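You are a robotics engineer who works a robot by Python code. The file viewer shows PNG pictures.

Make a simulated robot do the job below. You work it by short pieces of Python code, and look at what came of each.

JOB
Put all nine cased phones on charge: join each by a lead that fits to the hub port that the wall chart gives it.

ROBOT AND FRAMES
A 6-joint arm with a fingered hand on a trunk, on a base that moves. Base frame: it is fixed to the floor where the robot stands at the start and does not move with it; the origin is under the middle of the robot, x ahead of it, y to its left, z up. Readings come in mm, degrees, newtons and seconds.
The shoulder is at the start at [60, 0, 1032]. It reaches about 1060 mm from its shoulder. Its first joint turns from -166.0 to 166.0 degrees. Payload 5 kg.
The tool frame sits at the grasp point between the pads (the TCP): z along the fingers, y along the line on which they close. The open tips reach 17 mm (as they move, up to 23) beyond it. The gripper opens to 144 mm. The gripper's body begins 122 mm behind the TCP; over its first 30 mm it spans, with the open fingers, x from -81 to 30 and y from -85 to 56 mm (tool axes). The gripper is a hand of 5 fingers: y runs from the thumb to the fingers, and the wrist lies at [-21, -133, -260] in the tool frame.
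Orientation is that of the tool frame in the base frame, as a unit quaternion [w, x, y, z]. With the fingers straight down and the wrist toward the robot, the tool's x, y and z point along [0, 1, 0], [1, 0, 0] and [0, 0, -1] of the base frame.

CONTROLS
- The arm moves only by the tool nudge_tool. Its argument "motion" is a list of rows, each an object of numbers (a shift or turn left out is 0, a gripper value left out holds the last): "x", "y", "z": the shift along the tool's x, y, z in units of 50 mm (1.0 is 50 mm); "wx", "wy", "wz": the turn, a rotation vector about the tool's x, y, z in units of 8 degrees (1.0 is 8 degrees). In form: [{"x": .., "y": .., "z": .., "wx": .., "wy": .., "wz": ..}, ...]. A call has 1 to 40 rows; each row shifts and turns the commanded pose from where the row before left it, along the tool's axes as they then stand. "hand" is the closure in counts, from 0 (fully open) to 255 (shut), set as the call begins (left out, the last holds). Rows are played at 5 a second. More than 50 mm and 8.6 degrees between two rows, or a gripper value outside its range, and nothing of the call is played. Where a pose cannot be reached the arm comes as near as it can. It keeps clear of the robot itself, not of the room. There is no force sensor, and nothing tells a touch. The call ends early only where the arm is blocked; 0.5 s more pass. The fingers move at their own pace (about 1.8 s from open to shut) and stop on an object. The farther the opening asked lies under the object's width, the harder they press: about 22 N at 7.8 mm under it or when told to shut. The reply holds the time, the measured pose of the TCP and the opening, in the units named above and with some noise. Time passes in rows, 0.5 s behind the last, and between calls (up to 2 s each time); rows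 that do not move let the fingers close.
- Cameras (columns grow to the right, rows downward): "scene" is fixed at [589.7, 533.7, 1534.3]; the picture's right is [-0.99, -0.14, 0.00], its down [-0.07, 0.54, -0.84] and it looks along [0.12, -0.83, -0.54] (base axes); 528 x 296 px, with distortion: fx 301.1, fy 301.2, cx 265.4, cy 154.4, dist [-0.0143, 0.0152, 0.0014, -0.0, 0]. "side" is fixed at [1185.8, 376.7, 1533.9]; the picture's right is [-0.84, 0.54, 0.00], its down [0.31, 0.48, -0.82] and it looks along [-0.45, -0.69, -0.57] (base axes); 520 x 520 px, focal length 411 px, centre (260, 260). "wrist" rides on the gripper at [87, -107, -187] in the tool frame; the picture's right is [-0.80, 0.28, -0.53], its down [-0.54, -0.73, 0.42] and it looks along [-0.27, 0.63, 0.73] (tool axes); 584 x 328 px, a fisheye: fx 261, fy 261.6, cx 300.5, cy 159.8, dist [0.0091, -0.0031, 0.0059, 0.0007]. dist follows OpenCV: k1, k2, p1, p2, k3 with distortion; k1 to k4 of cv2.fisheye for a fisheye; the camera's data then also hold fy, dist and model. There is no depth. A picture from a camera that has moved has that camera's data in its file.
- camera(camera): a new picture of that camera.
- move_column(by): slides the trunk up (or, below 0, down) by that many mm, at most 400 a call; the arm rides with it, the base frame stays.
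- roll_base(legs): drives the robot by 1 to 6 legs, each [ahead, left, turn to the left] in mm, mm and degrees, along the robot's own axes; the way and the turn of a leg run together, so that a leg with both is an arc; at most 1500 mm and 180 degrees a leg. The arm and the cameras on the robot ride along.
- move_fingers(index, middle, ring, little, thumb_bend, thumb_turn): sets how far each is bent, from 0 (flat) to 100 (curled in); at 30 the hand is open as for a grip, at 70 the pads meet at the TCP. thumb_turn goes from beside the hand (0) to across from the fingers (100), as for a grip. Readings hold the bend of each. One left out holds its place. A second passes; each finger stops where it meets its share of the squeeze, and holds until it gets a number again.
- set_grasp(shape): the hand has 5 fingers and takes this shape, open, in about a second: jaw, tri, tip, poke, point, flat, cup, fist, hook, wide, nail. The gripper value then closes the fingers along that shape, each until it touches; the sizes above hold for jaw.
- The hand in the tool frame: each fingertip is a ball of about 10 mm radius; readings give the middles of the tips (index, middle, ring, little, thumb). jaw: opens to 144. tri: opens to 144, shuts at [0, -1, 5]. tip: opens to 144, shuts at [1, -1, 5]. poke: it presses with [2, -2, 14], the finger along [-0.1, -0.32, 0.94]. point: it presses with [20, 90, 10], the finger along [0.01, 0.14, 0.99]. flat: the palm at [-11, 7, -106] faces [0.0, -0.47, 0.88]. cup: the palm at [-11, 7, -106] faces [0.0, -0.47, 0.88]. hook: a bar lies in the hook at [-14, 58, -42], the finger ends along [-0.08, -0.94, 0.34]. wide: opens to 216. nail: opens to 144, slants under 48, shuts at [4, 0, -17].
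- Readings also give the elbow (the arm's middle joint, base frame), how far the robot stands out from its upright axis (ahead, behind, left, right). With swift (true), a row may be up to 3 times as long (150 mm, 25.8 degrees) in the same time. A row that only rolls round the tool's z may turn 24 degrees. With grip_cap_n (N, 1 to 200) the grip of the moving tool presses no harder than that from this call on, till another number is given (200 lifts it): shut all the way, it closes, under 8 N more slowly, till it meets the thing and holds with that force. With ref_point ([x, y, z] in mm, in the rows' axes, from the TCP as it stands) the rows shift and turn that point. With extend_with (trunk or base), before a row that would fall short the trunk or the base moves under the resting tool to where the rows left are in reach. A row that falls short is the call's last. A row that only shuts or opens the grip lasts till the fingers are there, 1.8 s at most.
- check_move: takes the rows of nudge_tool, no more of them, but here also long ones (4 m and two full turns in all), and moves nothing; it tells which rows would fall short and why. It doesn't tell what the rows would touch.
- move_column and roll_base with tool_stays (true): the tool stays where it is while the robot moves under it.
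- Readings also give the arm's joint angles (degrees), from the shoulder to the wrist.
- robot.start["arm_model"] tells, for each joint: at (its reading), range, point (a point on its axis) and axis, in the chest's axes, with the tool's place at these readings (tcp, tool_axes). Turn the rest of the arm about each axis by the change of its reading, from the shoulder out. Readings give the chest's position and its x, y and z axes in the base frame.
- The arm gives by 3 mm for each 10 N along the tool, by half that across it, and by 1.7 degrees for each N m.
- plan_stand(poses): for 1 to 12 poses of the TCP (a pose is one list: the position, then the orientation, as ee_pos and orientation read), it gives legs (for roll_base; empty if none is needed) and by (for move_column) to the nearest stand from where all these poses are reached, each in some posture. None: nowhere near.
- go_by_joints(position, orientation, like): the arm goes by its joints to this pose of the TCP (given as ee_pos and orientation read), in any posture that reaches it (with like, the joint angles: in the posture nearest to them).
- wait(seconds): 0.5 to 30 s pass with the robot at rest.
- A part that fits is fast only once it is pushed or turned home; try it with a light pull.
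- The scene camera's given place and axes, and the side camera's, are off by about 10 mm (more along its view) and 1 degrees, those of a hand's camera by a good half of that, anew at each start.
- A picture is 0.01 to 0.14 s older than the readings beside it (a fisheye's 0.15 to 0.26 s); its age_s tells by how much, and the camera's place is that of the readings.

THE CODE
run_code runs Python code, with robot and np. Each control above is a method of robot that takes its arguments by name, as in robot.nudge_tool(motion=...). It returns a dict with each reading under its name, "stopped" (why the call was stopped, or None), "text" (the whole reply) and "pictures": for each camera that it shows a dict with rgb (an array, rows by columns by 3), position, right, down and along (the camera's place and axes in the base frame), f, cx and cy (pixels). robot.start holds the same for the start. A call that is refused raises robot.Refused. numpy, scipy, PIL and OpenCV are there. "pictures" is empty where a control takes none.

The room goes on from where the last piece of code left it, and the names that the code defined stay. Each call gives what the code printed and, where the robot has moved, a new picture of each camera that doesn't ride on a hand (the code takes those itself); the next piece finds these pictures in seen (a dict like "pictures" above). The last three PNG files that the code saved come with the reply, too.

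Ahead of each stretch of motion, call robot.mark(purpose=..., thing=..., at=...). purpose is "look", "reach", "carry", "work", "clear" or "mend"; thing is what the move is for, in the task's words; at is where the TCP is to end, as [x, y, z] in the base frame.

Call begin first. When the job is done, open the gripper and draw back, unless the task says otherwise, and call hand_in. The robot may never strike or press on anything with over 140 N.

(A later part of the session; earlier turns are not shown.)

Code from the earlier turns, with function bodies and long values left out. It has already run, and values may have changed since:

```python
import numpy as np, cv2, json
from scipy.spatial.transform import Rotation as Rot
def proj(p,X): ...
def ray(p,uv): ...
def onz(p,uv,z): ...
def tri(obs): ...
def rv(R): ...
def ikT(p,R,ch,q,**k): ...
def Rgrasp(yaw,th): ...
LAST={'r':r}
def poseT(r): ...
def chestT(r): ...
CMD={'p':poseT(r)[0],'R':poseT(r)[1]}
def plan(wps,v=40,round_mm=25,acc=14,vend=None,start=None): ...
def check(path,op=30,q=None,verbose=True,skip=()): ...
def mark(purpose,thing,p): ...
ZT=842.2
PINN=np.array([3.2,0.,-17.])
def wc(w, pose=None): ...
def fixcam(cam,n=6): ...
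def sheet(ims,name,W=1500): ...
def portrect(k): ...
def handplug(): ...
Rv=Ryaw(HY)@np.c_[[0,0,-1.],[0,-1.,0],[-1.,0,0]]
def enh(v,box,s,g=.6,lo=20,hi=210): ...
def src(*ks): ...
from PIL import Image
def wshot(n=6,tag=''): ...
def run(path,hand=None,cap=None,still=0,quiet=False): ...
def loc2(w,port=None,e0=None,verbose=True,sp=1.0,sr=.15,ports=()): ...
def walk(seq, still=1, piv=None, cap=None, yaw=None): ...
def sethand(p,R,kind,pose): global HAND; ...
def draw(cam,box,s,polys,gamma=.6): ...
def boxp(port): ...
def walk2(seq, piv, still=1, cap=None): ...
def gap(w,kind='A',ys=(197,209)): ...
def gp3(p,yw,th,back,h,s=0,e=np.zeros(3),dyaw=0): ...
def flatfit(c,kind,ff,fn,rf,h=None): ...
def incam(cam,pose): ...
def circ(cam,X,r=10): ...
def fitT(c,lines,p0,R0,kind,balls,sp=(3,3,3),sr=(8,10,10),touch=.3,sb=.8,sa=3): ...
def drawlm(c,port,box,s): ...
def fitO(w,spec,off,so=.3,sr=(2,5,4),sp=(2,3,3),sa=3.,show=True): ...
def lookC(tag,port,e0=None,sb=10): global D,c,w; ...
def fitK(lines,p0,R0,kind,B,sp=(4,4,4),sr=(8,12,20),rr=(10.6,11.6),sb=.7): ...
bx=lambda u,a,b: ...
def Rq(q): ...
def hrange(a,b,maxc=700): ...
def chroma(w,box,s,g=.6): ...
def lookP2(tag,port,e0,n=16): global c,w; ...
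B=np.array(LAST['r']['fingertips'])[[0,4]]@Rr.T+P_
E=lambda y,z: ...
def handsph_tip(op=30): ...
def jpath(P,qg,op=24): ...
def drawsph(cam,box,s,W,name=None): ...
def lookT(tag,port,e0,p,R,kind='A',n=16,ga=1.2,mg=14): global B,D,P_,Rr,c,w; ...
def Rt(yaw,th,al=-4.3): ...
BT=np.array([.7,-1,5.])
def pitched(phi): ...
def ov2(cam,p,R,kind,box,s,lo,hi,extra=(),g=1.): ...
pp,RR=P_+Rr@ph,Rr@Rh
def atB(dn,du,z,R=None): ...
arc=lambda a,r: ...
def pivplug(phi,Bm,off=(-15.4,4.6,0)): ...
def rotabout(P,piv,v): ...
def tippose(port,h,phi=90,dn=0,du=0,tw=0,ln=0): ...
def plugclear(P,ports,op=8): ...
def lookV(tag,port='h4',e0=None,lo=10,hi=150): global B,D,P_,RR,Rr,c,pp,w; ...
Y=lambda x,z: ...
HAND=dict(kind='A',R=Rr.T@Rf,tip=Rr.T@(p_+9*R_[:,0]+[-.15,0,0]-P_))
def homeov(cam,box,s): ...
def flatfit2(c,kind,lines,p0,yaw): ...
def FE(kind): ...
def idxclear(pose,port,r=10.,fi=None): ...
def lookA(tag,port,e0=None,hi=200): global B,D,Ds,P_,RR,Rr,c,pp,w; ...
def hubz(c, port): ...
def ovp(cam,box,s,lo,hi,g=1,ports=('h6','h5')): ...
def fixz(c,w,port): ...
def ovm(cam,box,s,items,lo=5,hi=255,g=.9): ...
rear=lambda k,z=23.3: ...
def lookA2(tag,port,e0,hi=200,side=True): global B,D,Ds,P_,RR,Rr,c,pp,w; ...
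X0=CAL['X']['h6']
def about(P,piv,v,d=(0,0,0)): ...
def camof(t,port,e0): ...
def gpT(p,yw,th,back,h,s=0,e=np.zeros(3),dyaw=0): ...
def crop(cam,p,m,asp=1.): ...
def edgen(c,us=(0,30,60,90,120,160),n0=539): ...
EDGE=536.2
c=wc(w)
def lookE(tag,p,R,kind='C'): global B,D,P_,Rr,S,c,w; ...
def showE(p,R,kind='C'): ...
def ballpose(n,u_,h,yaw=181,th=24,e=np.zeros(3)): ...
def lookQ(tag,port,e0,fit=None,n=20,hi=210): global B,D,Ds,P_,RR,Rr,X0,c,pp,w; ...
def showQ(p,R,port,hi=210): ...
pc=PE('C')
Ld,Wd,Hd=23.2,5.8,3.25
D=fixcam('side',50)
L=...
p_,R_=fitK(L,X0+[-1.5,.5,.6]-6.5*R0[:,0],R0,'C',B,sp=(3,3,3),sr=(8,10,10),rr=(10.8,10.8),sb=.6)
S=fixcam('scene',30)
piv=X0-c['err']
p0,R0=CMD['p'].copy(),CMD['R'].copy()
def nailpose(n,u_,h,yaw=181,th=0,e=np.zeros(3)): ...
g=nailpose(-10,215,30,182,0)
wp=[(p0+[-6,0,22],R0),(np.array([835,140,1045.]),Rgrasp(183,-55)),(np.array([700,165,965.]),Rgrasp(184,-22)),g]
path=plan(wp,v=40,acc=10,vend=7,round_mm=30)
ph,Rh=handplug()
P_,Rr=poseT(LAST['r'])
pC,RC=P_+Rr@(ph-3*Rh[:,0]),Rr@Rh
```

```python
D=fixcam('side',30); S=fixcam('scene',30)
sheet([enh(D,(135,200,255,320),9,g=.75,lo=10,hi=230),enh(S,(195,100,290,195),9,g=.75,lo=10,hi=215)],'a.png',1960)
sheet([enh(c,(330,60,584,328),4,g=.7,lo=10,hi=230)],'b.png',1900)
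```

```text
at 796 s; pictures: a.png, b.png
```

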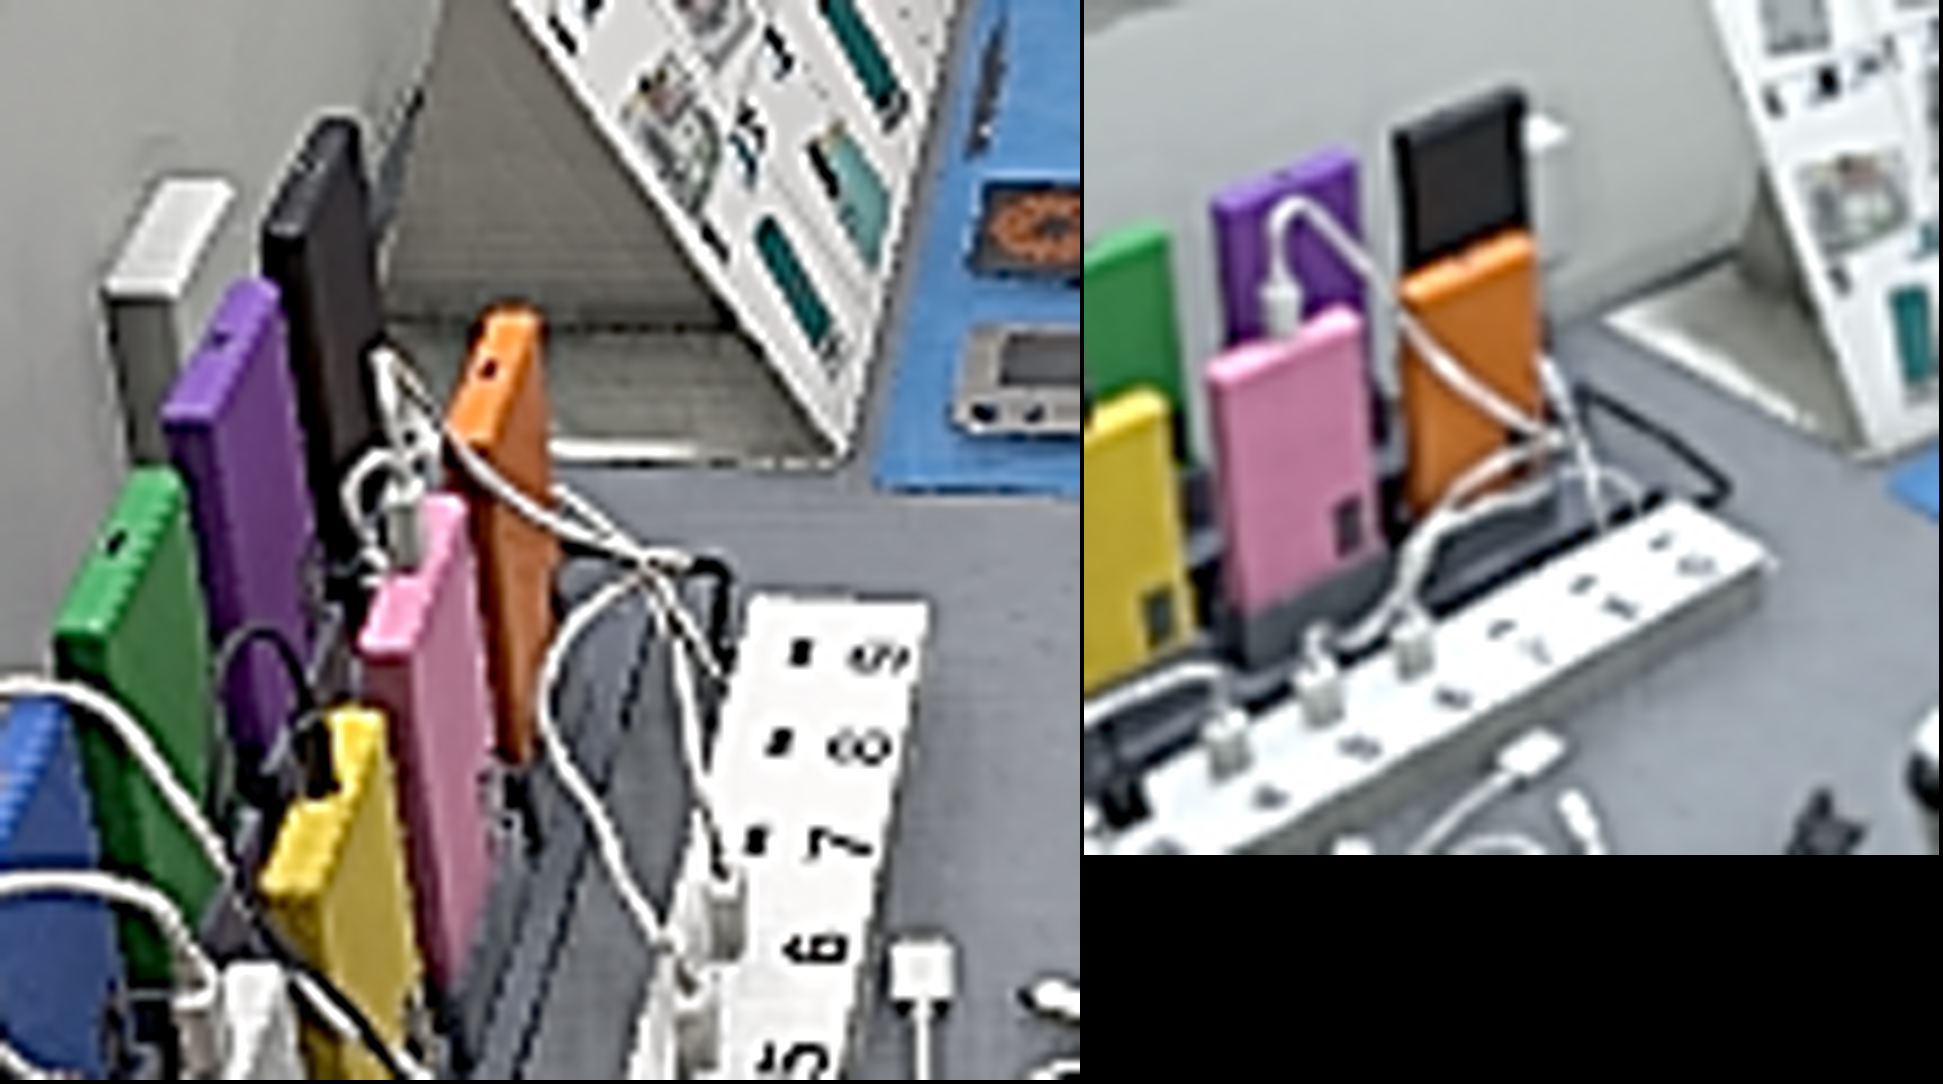

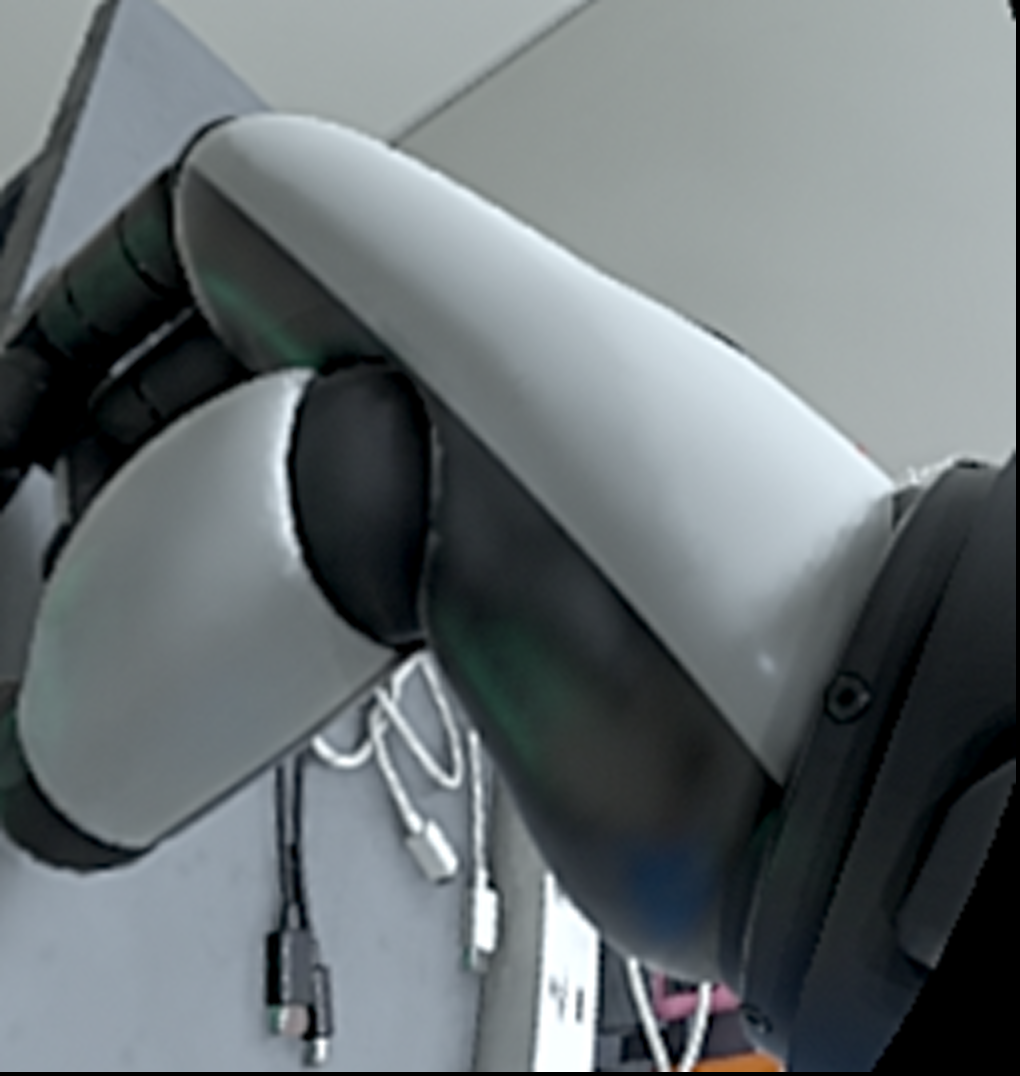

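```python
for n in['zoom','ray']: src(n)
def epi(camA,uv,camB,zs):
    return [(z,onz(camA,uv,z)[0].round(0).tolist(),proj(camB,onz(camA,uv,z))[0].round(1).tolist()) for z in zs]
box1=(165,235,225,300); box2=(222,128,268,172)
im=ovm(D,box1,17,[],lo=10,hi=235,g=.8); im2=ovm(S,box2,22,[],lo=20,hi=215,g=.85)
cols=[(255,0,0),(0,255,0),(0,160,255),(255,0,255),(255,255,0),(0,255,255)]
for uv,col in zip([(245.8,140.3),(248.6,146),(251,153),(252.5,151.3),(241,155),(247.3,148.6)],cols):
    P=np.array([onz(S,uv,z)[0] for z in np.arange(850,1000,10.)]); q=(proj(D,P)-box1[:2]+.5)*17-.5
    for i,(x,y) in enumerate(q): cv2.circle(im,(int(x),int(y)),4 if i%5==0 else 2,col,-1)
    x,y=(np.array(uv)-box2[:2]+.5)*22-.5; cv2.circle(im2,(int(x),int(y)),4,col,-1)
sheet([im,im2],'a.png',2100)
```

```text
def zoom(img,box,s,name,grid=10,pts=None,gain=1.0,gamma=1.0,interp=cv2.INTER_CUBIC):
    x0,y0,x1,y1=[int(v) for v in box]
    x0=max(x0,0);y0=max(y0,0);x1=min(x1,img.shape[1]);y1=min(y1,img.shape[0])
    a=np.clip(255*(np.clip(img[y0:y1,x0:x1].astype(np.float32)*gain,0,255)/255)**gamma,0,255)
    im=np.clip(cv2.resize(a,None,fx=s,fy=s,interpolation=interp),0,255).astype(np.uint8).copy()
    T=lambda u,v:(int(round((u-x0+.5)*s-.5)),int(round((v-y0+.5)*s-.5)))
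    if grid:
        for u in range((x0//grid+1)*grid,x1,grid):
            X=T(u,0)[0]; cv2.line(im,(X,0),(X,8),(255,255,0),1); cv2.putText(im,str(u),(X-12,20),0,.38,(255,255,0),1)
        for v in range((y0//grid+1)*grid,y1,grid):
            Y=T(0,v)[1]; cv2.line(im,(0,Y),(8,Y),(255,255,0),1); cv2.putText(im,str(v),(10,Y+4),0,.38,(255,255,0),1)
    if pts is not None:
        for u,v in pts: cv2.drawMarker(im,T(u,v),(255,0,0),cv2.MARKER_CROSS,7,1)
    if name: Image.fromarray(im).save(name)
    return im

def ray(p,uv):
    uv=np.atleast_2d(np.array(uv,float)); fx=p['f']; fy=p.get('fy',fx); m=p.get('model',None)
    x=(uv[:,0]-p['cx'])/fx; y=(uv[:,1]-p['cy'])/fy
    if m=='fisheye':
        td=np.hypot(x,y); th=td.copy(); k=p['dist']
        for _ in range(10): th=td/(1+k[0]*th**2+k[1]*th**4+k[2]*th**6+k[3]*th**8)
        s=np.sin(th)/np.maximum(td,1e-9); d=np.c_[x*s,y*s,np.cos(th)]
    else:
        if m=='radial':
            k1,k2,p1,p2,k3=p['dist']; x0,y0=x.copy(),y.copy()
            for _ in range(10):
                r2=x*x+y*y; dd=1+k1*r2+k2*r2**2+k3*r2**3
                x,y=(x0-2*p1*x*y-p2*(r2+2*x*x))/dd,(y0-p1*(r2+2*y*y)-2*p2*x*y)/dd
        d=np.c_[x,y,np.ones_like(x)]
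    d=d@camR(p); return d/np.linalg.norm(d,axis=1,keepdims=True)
at 796 s; pictures: none, as the robot has not moved
```

```python
Image.fromarray(im).save('a.png'); Image.fromarray(im2).save('b.png')
```

```text
at 796 s; pictures: a.png, b.png
```

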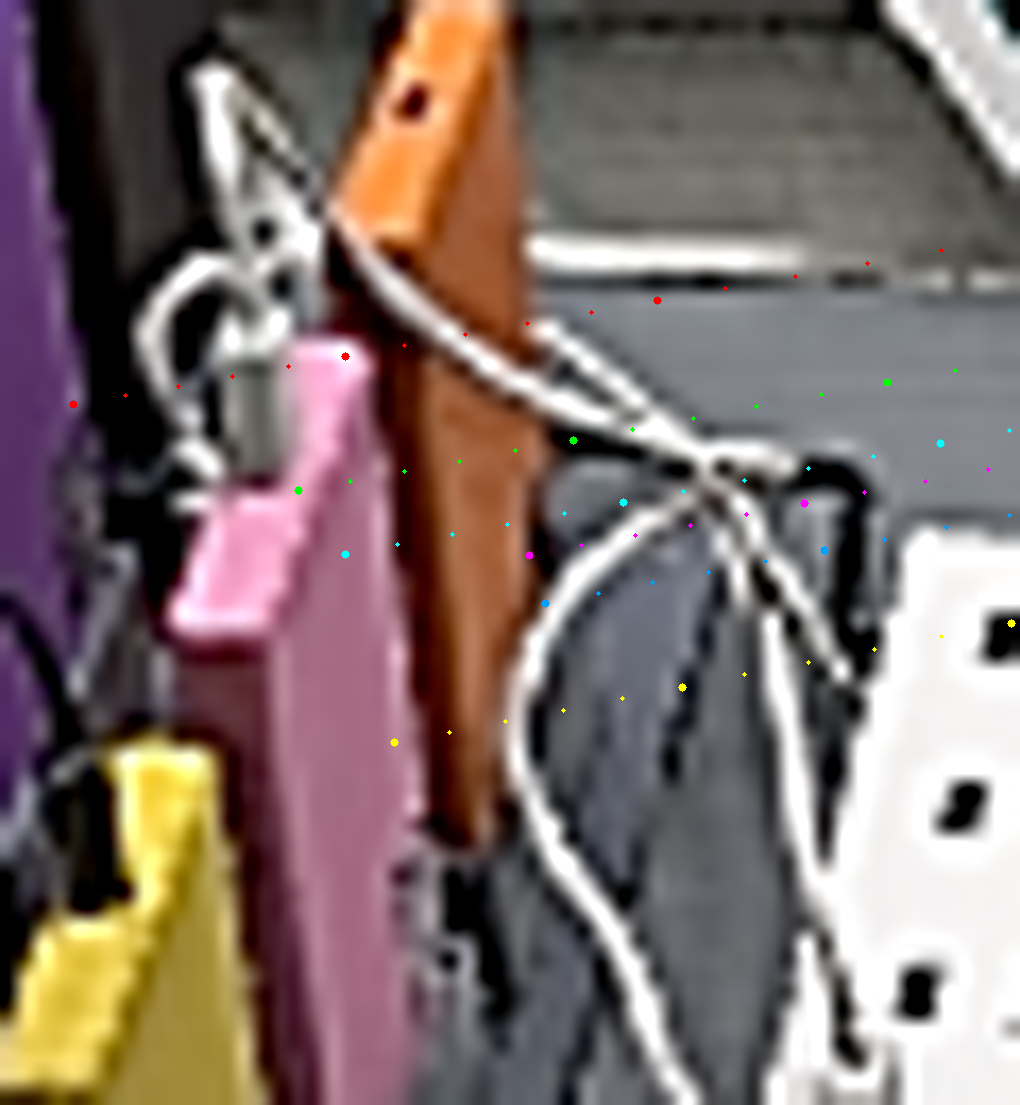

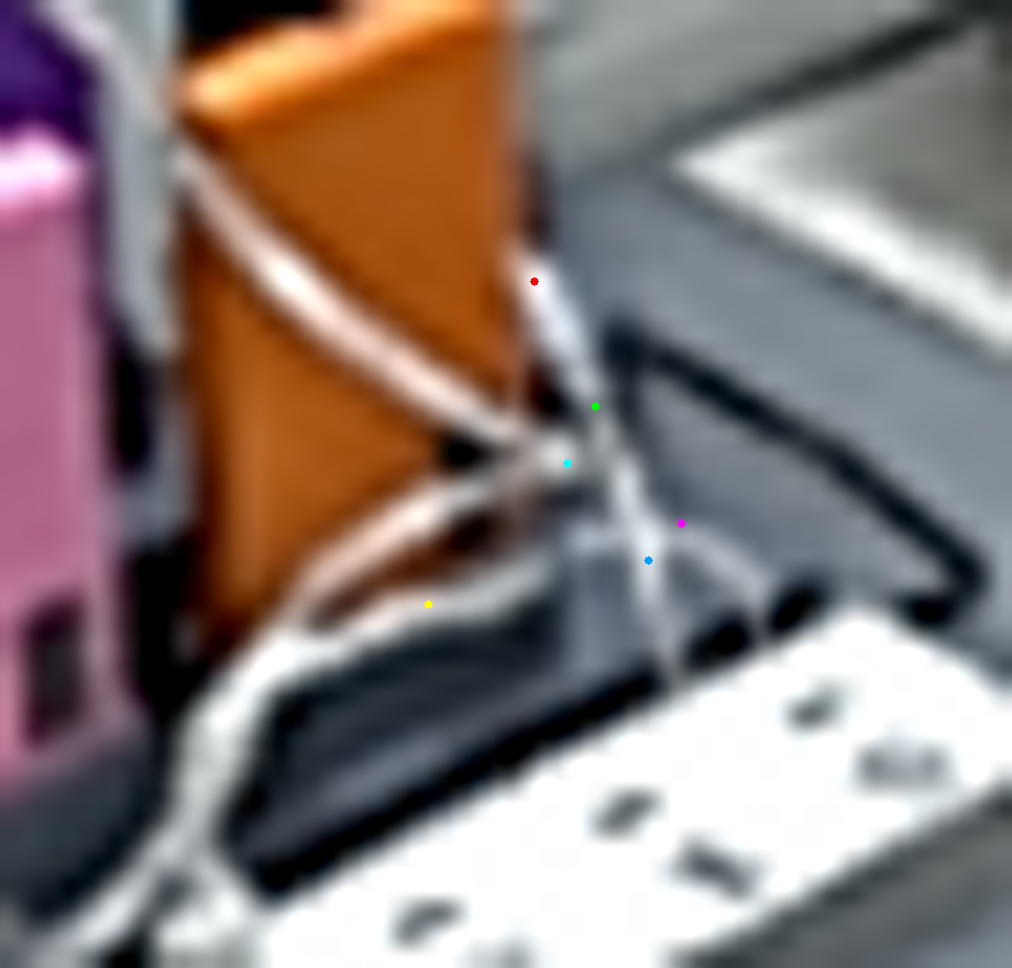

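```python
ST=np.array([onz(S,uv,z)[0] for uv,z in[((245.8,140.3),931),((248.6,146),913),((251,153),889)]]); print(ST.round(0))
OT=np.array([onz(S,uv,z)[0] for uv,z in[((252.5,151.5),888),((241,155),917),((247.3,148.6),928)]]); print(OT.round(0))
print(tri([(S,(236,141.3)),(D,(190,256))]))
for uv in[(173.5,254),(177,250.5),(176,261.5)]: print(uv,[(z,onz(D,uv,z)[0].round(0).tolist()) for z in(890,910,930)])
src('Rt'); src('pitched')
```

```text
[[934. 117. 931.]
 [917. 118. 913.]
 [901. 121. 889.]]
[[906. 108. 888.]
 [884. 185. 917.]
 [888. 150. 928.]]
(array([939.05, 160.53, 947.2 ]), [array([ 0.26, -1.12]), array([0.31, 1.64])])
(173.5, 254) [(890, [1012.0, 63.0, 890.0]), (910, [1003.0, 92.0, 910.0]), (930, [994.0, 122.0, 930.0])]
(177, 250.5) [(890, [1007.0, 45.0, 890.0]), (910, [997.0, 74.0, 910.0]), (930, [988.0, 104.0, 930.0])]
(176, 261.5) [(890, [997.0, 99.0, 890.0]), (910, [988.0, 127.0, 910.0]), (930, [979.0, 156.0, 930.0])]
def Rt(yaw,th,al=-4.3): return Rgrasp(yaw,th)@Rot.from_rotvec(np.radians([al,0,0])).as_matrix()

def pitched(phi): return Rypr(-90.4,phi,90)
at 796 s; pictures: none, as the robot has not moved
```

```python
def tp(b,R,e=np.zeros(3)): return np.array(b,float)-e-R@BT,R
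handsph=handsph_tip; E0=np.array([.2,1.5,1.4])
Gc=np.array([919.,117.8,915.]); Rg=Rgrasp(180,-50)
pre=tp(Gc-Rg[:,2]*75,Rg,E0); g=tp(Gc,Rg,E0)
path=plan([(CMD['p']+[0,0,35],CMD['R']),(np.array([700,150,960.]),Rgrasp(182,-25)),pre],v=42,acc=12,round_mm=40); _,_,qs=check(path,20); check([pre],144,q=qs[-1]); _,_,q2=check([g],20,q=qs[-1])
wp=[tp([905,105,990],Rgrasp(178,-45)),tp([880,110,1060],Rgrasp(165,-30)),tp([770,140,1030],Rgrasp(100,-5)),tp([680,185,975],Rgrasp(20,10)),tp([655,195,865],Rgrasp(10,15))]
p2=plan(wp,start=g,v=36,round_mm=30); _,_,q3=check(p2,6,q=q2[-1]); print(q3[::4].round(0))
```

```text
rows 12 ikerr 0.0 qend [ 63.  14. 113. -88. -67.  18.] qmin [  56.   -7.  113. -120.  -82.   18.] qmax [ 63.  14. 139. -88. -67.  71.] dq [1. 3. 3. 5. 4. 9.]
  clear {'table': (9.9, 11, 0), 'front': (61.3, 0, 11)}
rows 1 ikerr 0.0 qend [ 63.  14. 113. -88. -67.  18.] qmin [ 63.  14. 113. -88. -67.  18.] qmax [ 63.  14. 113. -88. -67.  18.] dq 
  clear {'front': (61.3, 0, 0), 'sign': (50.7, 11, 0)}
rows 1 ikerr 0.0 qend [ 60.  25. 105. -86. -64.  15.] qmin [ 60.  25. 105. -86. -64.  15.] qmax [ 60.  25. 105. -86. -64.  15.] dq 
  clear {'table': (59.8, 11, 0), 'hub': (40.6, 11, 0), 'front': (3.9, 0, 0), 'back': (61.2, 11, 0), 'rack': (12.8, 11, 0), 'plate': (51.0, 11, 0)}
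rows 34 ikerr 314.0 qend [ 15.  -4. 141. -69.  61. 128.] qmin [  15.  -31.   94. -164.  -68.   18.] qmax [ 60.  24. 147. -67.  64. 172.] dq [41. 22.  9. 97. 69. 58.]
  clear {'table': (11.8, 11, 33), 'hub': (50.7, 11, 0), 'front': (6.2, 0, 0), 'back': (63.7, 11, 0), 'rack': (26.6, 11, 0), 'plate': (64.6, 11, 0)}
[[  60.   24.  104.  -88.  -64.   18.]
 [  58.   14.   96. -108.  -67.   61.]
 [  55.    6.  101. -120.  -58.   89.]
 [  51.   -1.  110. -134.  -46.  119.]
 [  47.   -7.  115. -155.  -41.  159.]
 [  41.  -14.  125. -164.  -32.  172.]
 [  40.  -21.  136. -164.  -22.  172.]
 [  48.  -27.  146. -164.  -14.  172.]
 [  16.   -6.  140.  -68.   62.  123.]]
at 796 s; pictures: none, as the robot has not moved
```

```python
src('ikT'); print([ (j['range']) for j in robot.start['arm_model']['joints']] if isinstance(robot.start['arm_model'],dict) and 'joints' in robot.start['arm_model'] else str(robot.start['arm_model'])[:600])
ch=chestT(LAST['r']); q=np.array([16,-6,140,-68,62,123.]); out=[]
for P in p2[::-1]:
    q,e_,s=ikT(*P,ch,q); out.append(np.r_[q,e_])
print(np.array(out)[::3].round(0))
```

```text
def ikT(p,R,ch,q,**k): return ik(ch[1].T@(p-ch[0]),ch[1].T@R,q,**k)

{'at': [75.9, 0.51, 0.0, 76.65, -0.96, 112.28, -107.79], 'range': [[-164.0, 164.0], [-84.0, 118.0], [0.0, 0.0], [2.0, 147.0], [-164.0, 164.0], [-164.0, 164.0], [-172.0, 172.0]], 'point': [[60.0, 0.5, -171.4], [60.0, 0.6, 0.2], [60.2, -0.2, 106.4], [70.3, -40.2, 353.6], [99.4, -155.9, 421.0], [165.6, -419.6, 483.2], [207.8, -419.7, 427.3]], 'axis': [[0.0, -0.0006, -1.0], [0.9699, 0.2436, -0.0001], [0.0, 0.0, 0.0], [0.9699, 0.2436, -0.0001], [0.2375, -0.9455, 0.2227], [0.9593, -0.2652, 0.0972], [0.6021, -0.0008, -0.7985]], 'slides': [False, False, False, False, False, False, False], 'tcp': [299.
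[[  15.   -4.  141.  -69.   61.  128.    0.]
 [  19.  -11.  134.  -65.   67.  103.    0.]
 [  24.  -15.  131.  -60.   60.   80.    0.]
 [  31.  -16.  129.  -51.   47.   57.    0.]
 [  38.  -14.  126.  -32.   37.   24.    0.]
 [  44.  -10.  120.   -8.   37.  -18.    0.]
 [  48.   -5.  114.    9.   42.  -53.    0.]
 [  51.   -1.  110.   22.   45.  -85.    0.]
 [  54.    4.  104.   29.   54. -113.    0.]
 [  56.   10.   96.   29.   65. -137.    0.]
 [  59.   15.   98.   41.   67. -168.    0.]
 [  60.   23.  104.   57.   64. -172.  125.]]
at 796 s; pictures: none, as the robot has not moved
```

```python
mark('mend',"cable of the orange phone's lead, to lift its plug out from behind the phone",g[0])
run(path,still=0,hand=215,cap=200)
r=robot.set_grasp(shape='tip'); LAST['r']=r
run([],hand=218,still=4)
w=wshot(16,'x0'); c=loc2(w,None,e0=E0,verbose=False); print(c['err'].round(1),c['position'].round(0))
im=ovm(c,(200,90,460,328),6,[],lo=10,hi=230,g=.75)
for X,col in[(x,(255,0,0)) for x in ST]+[(x,(0,255,0)) for x in OT]:
    x,y=(proj(c,X)[0]-[200,90]+.5)*6-.5; cv2.circle(im,(int(x),int(y)),5,col,1)
Image.fromarray(np.rot90(im,1).copy()).save('a.png')
```

```text
t 799.1 at [856.97 118.36 965.8 ] err [-1.    1.06  0.24] rot [ 0.02  0.18 -0.07] w 24.0 tips [3.9, 22.2, -15.3] [2.8, -23.1, -18.3] q [ 62.  14. 114. -88. -67.  18.] cz 1030.4
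t 803.8 at [857.37 117.66 965.4 ] err [-0.59  0.36 -0.16] rot [-0.03  0.16  0.03] w 19.8 tips [0.3, 18.9, 6.3] [-0.5, -22.0, 4.5] q [ 63.  14. 114. -88. -67.  18.] cz 1031.2
[-0.9  2.2  1.6] [ 651.    3. 1020.]
at 804 s; pictures: scene, side, a.png
```

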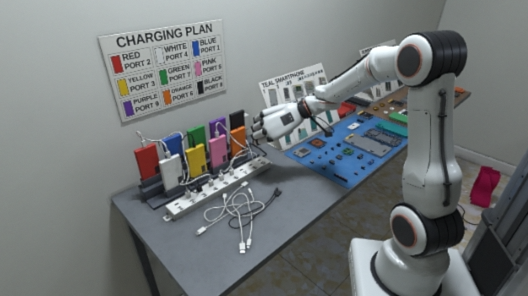

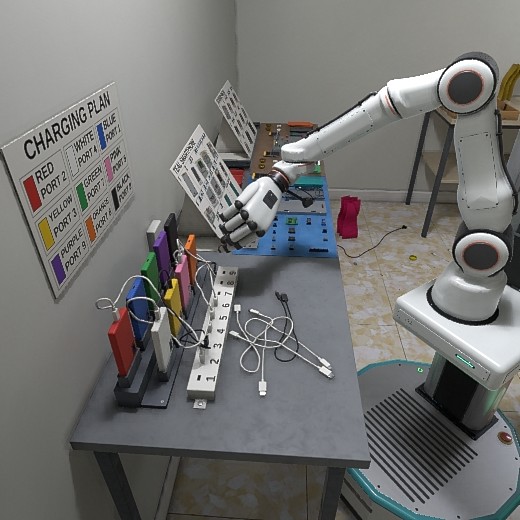

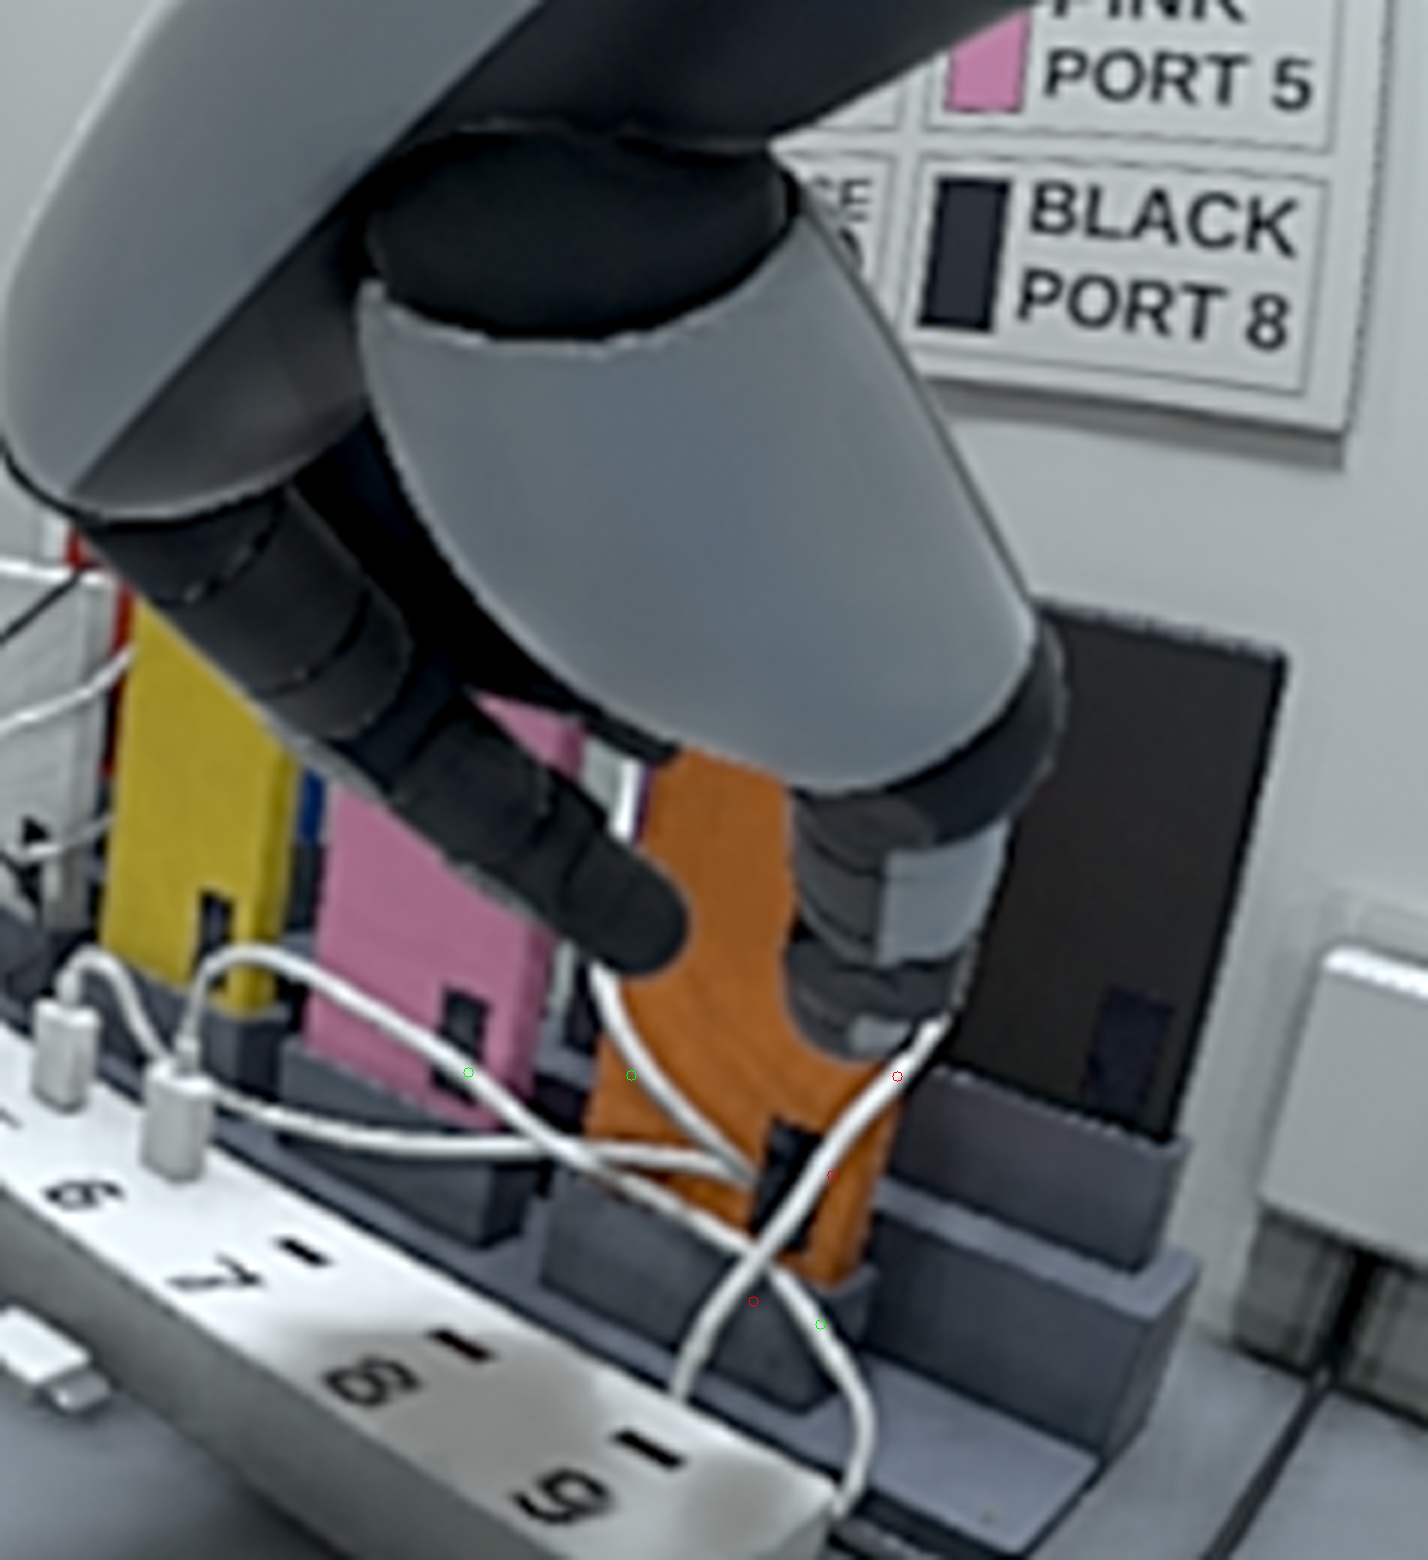

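```python
wp_=[(200+(1559-Y+.5)/6-.5,90+(X+.5)/6-.5) for X,Y in[(935,1028),(880,1085),(850,1120),(820,1160),(780,1235),(715,1320),(680,1385)]]
sp_=np.array([((X+.5)/17-.5+165,(Y+.5)/17-.5+235) for X,Y in[(480,280),(545,328),(600,370),(660,420),(740,505),(790,585),(845,670),(870,710)]]); t=np.linspace(0,len(sp_)-1,200); sp_=np.c_[np.interp(t,range(len(sp_)),sp_[:,0]),np.interp(t,range(len(sp_)),sp_[:,1])]
STR=[]
for uv in wp_:
    d=ray(c,uv)[0]; P=c['position']+np.arange(250,380,.3)[:,None]*d; q=proj(D,P); dd=np.linalg.norm(q[:,None]-sp_[None],axis=2).min(1); i=dd.argmin(); STR.append(P[i]); print(P[i].round(1),dd[i].round(2),proj(S,P[i])[0].round(1))
```

```text
[943.2 115.  940.3] 1.0 [244.6 137.2]
[930.1 118.5 929.2] 0.02 [246.3 141.2]
[922.3 119.7 922.8] 0.03 [247.4 143.5]
[914.7 120.6 915.7] 0.07 [248.6 145.8]
[905.  120.7 902.2] 0.04 [250.3 149.7]
[894.4 124.7 885.2] 0.1 [251.4 154.8]
[888.1 125.5 872.5] 0.06 [252.4 158.3]
at 804 s; pictures: none, as the robot has not moved
```

```python
E0=np.array([-.5,1.8,1.5]); Gc=np.array([919.2,120.3,917.8]); Rg=Rgrasp(180,-48); g=tp(Gc,Rg,E0)
path=plan([g],v=20,acc=8,vend=4); check(path,20); run(path,still=0,quiet=True)
run([],hand=255,cap=15,still=2)
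w=wshot(12,'x1'); c=loc2(w,None,e0=E0,verbose=False); print(c['err'].round(1))
Image.fromarray(np.rot90(enh(c,(240,130,400,300),7,g=.75,lo=10,hi=230),1).copy()).save('a.png')
```

```text
rows 6 ikerr 0.0 qend [ 60.  25. 104. -88. -64.  19.] qmin [ 60.  15. 104. -88. -67.  18.] qmax [ 62.  25. 113. -88. -64.  19.] dq [1. 3. 3. 0. 1. 0.]
  clear {'table': (62.5, 11, 5), 'hub': (43.3, 11, 5), 'front': (3.0, 0, 5), 'back': (60.2, 11, 5), 'rack': (15.3, 11, 5), 'plate': (53.7, 11, 5)}
t 806.8 at [917.59 118.21 920.3 ] err [ 1.14 -1.29  0.13] rot [-0.2   0.11  0.12] w 0.0 tips [3.2, 6.8, 6.6] [0.7, -10.7, 4.9] q [ 60.  25. 104. -88. -64.  19.] cz 1031.2
[0.3 0.5 2.1]
at 807 s; pictures: scene, side, a.png
```

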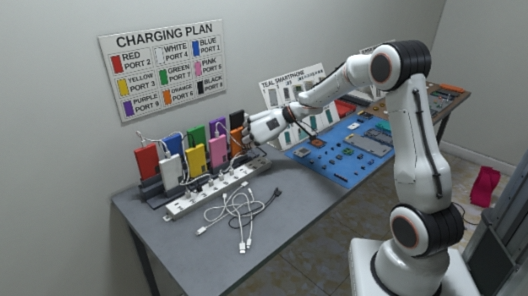

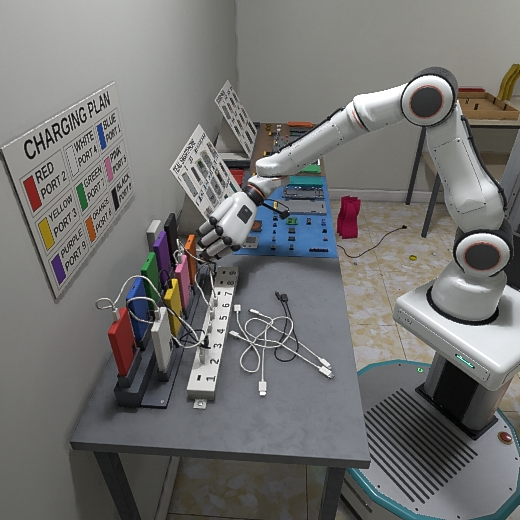

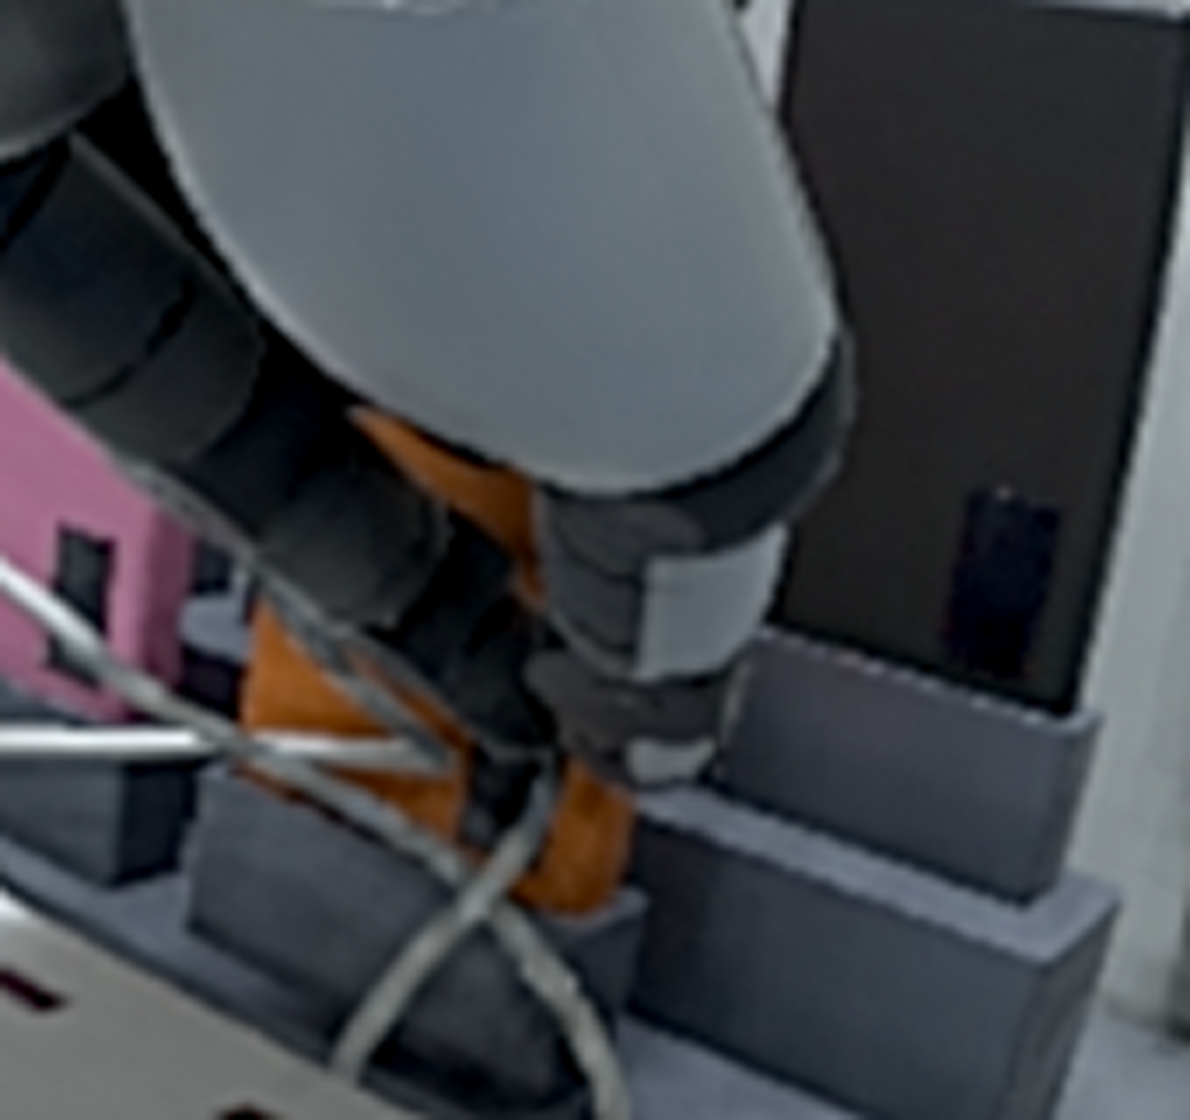

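```python
wp=[tp([910,108,935],Rgrasp(180,-48),E0),tp([900,92,985],Rgrasp(178,-46),E0),tp([885,85,1030],Rgrasp(172,-42),E0)]
path=plan(wp,v=22,acc=7,vend=8,round_mm=20); check(path,6); run(path,still=1)
def look2(b1,b2,s1=8,s2=9,n=16):
    global D,S
    D=fixcam('side',n); S=fixcam('scene',n); sheet([enh(D,b1,s1,g=.75,lo=10,hi=230),enh(S,b2,s2,g=.75,lo=10,hi=215)],'a.png',1960)
look2((150,190,260,310),(205,90,310,195))
w=wshot(10,'x2'); c=wc(w); Image.fromarray(np.rot90(enh(c,(130,90,420,328),4,g=.75,lo=10,hi=230),1).copy()).save('b.png')
```

```text
rows 8 ikerr 0.0 qend [  62.   13.  101. -101.  -67.   46.] qmin [  60.   13.  101. -101.  -68.   19.] qmax [ 62.  24. 104. -89. -64.  46.] dq [1. 2. 1. 3. 1. 6.]
  clear {'table': (67.6, 11, 0), 'hub': (46.0, 11, 0), 'front': (5.6, 0, 0), 'back': (62.8, 11, 0), 'rack': (20.7, 11, 0), 'sign': (68.2, 14, 4), 'plate': (58.8, 11, 0)}
t 809.0 at [ 882.2    84.15 1033.3 ] err [-0.64 -0.43  0.62] rot [-0.02 -0.17  0.2 ] w 0.0 tips [6.1, 3.8, 5.7] [2.9, -8.5, 4.9] q [  62.   13.  101. -101.  -67.   45.] cz 1031.2
at 810 s; pictures: scene, side, a.png, b.png
```

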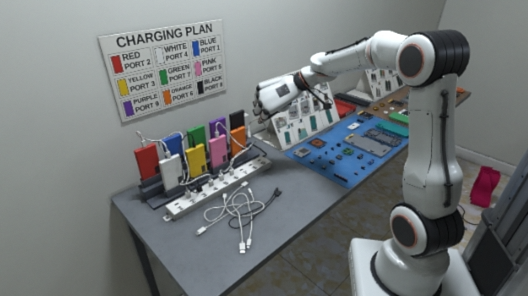

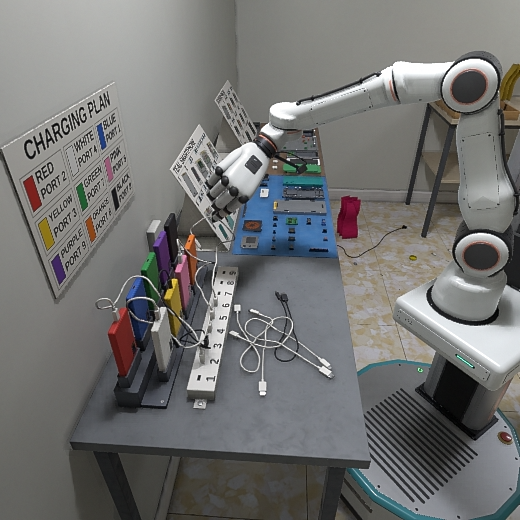

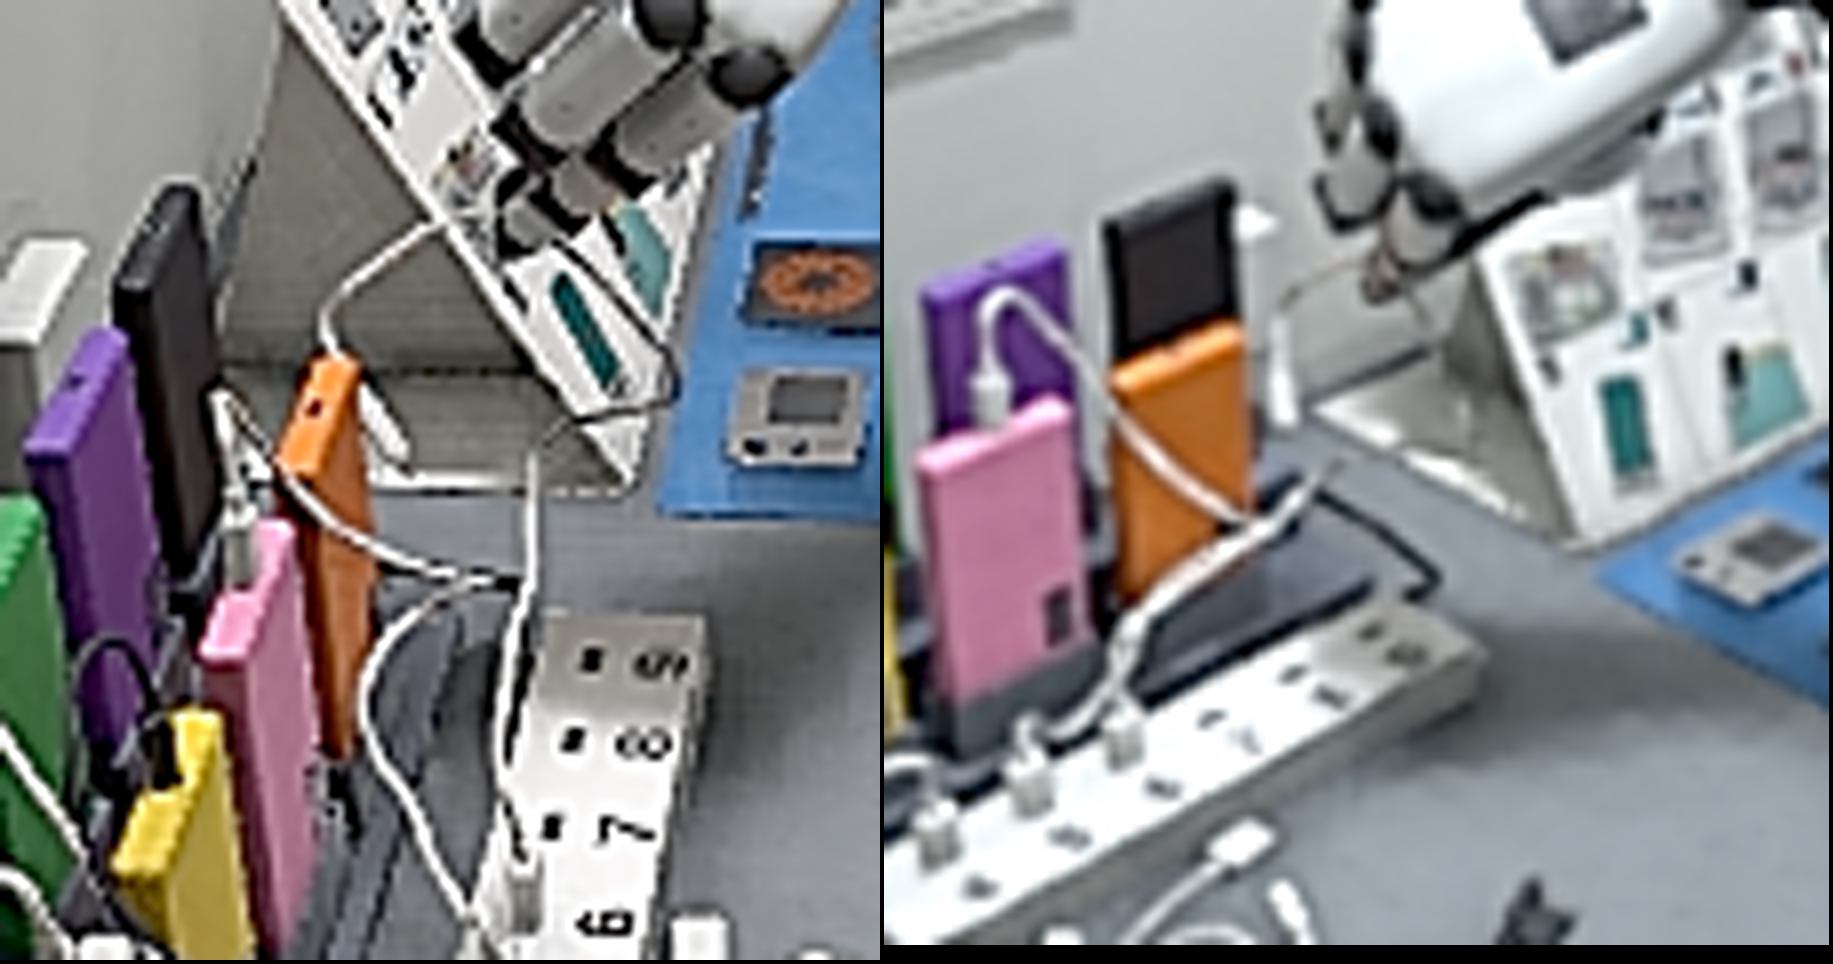

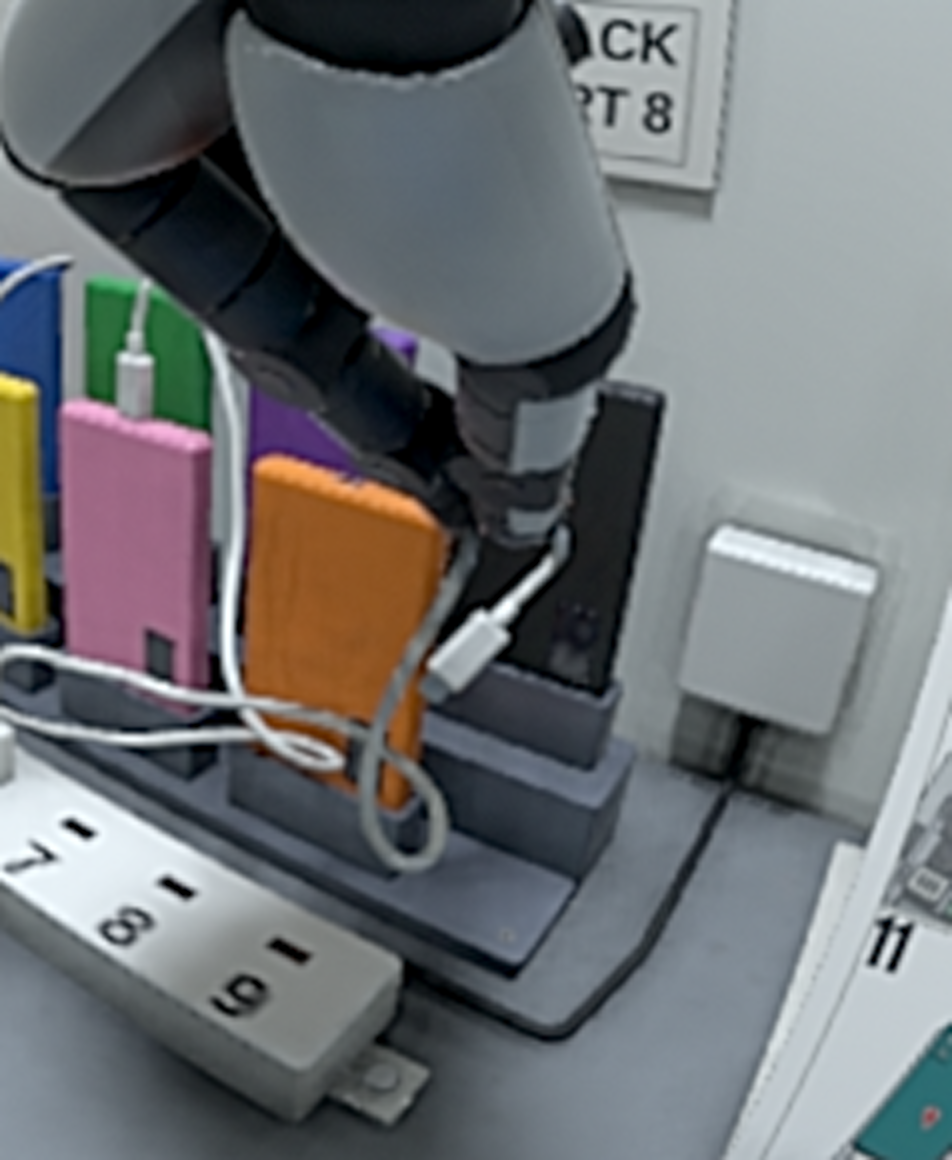

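```python
wp=[tp([810,95,1020],Rgrasp(150,-25),E0),tp([700,110,975],Rgrasp(112,-5),E0)]
path=plan(wp,v=30,acc=7,vend=6,round_mm=40); check(path,6)
mark('mend',"phone plug of the orange phone's lead onto the free table",wp[-1][0]-[0,0,80]); run(path,still=2,cap=8)
look2((205,200,335,320),(225,105,335,205))
w=wshot(10,'x3'); c=wc(w); Image.fromarray(enh(c,(130,60,520,328),4,g=.75,lo=10,hi=230)).save('b.png')
```

```text
rows 18 ikerr 0.0 qend [  58.  -11.  128. -133.  -44.  123.] qmin [  58.  -11.  101. -133.  -66.   47.] qmax [  62.   12.  128. -102.  -44.  123.] dq [1. 2. 2. 3. 2. 6.]
  clear {'front': (50.2, 0, 0)}
t 813.7 at [702.17 107.89 978.  ] err [ 0.64 -0.45 -0.54] rot [-0.28  0.02  0.31] w 0.0 tips [1.8, 4.4, 6.2] [-0.4, -8.5, 4.9] q [  58.  -11.  127. -133.  -44.  123.] cz 1031.5
at 814 s; pictures: scene, side, a.png, b.png
```

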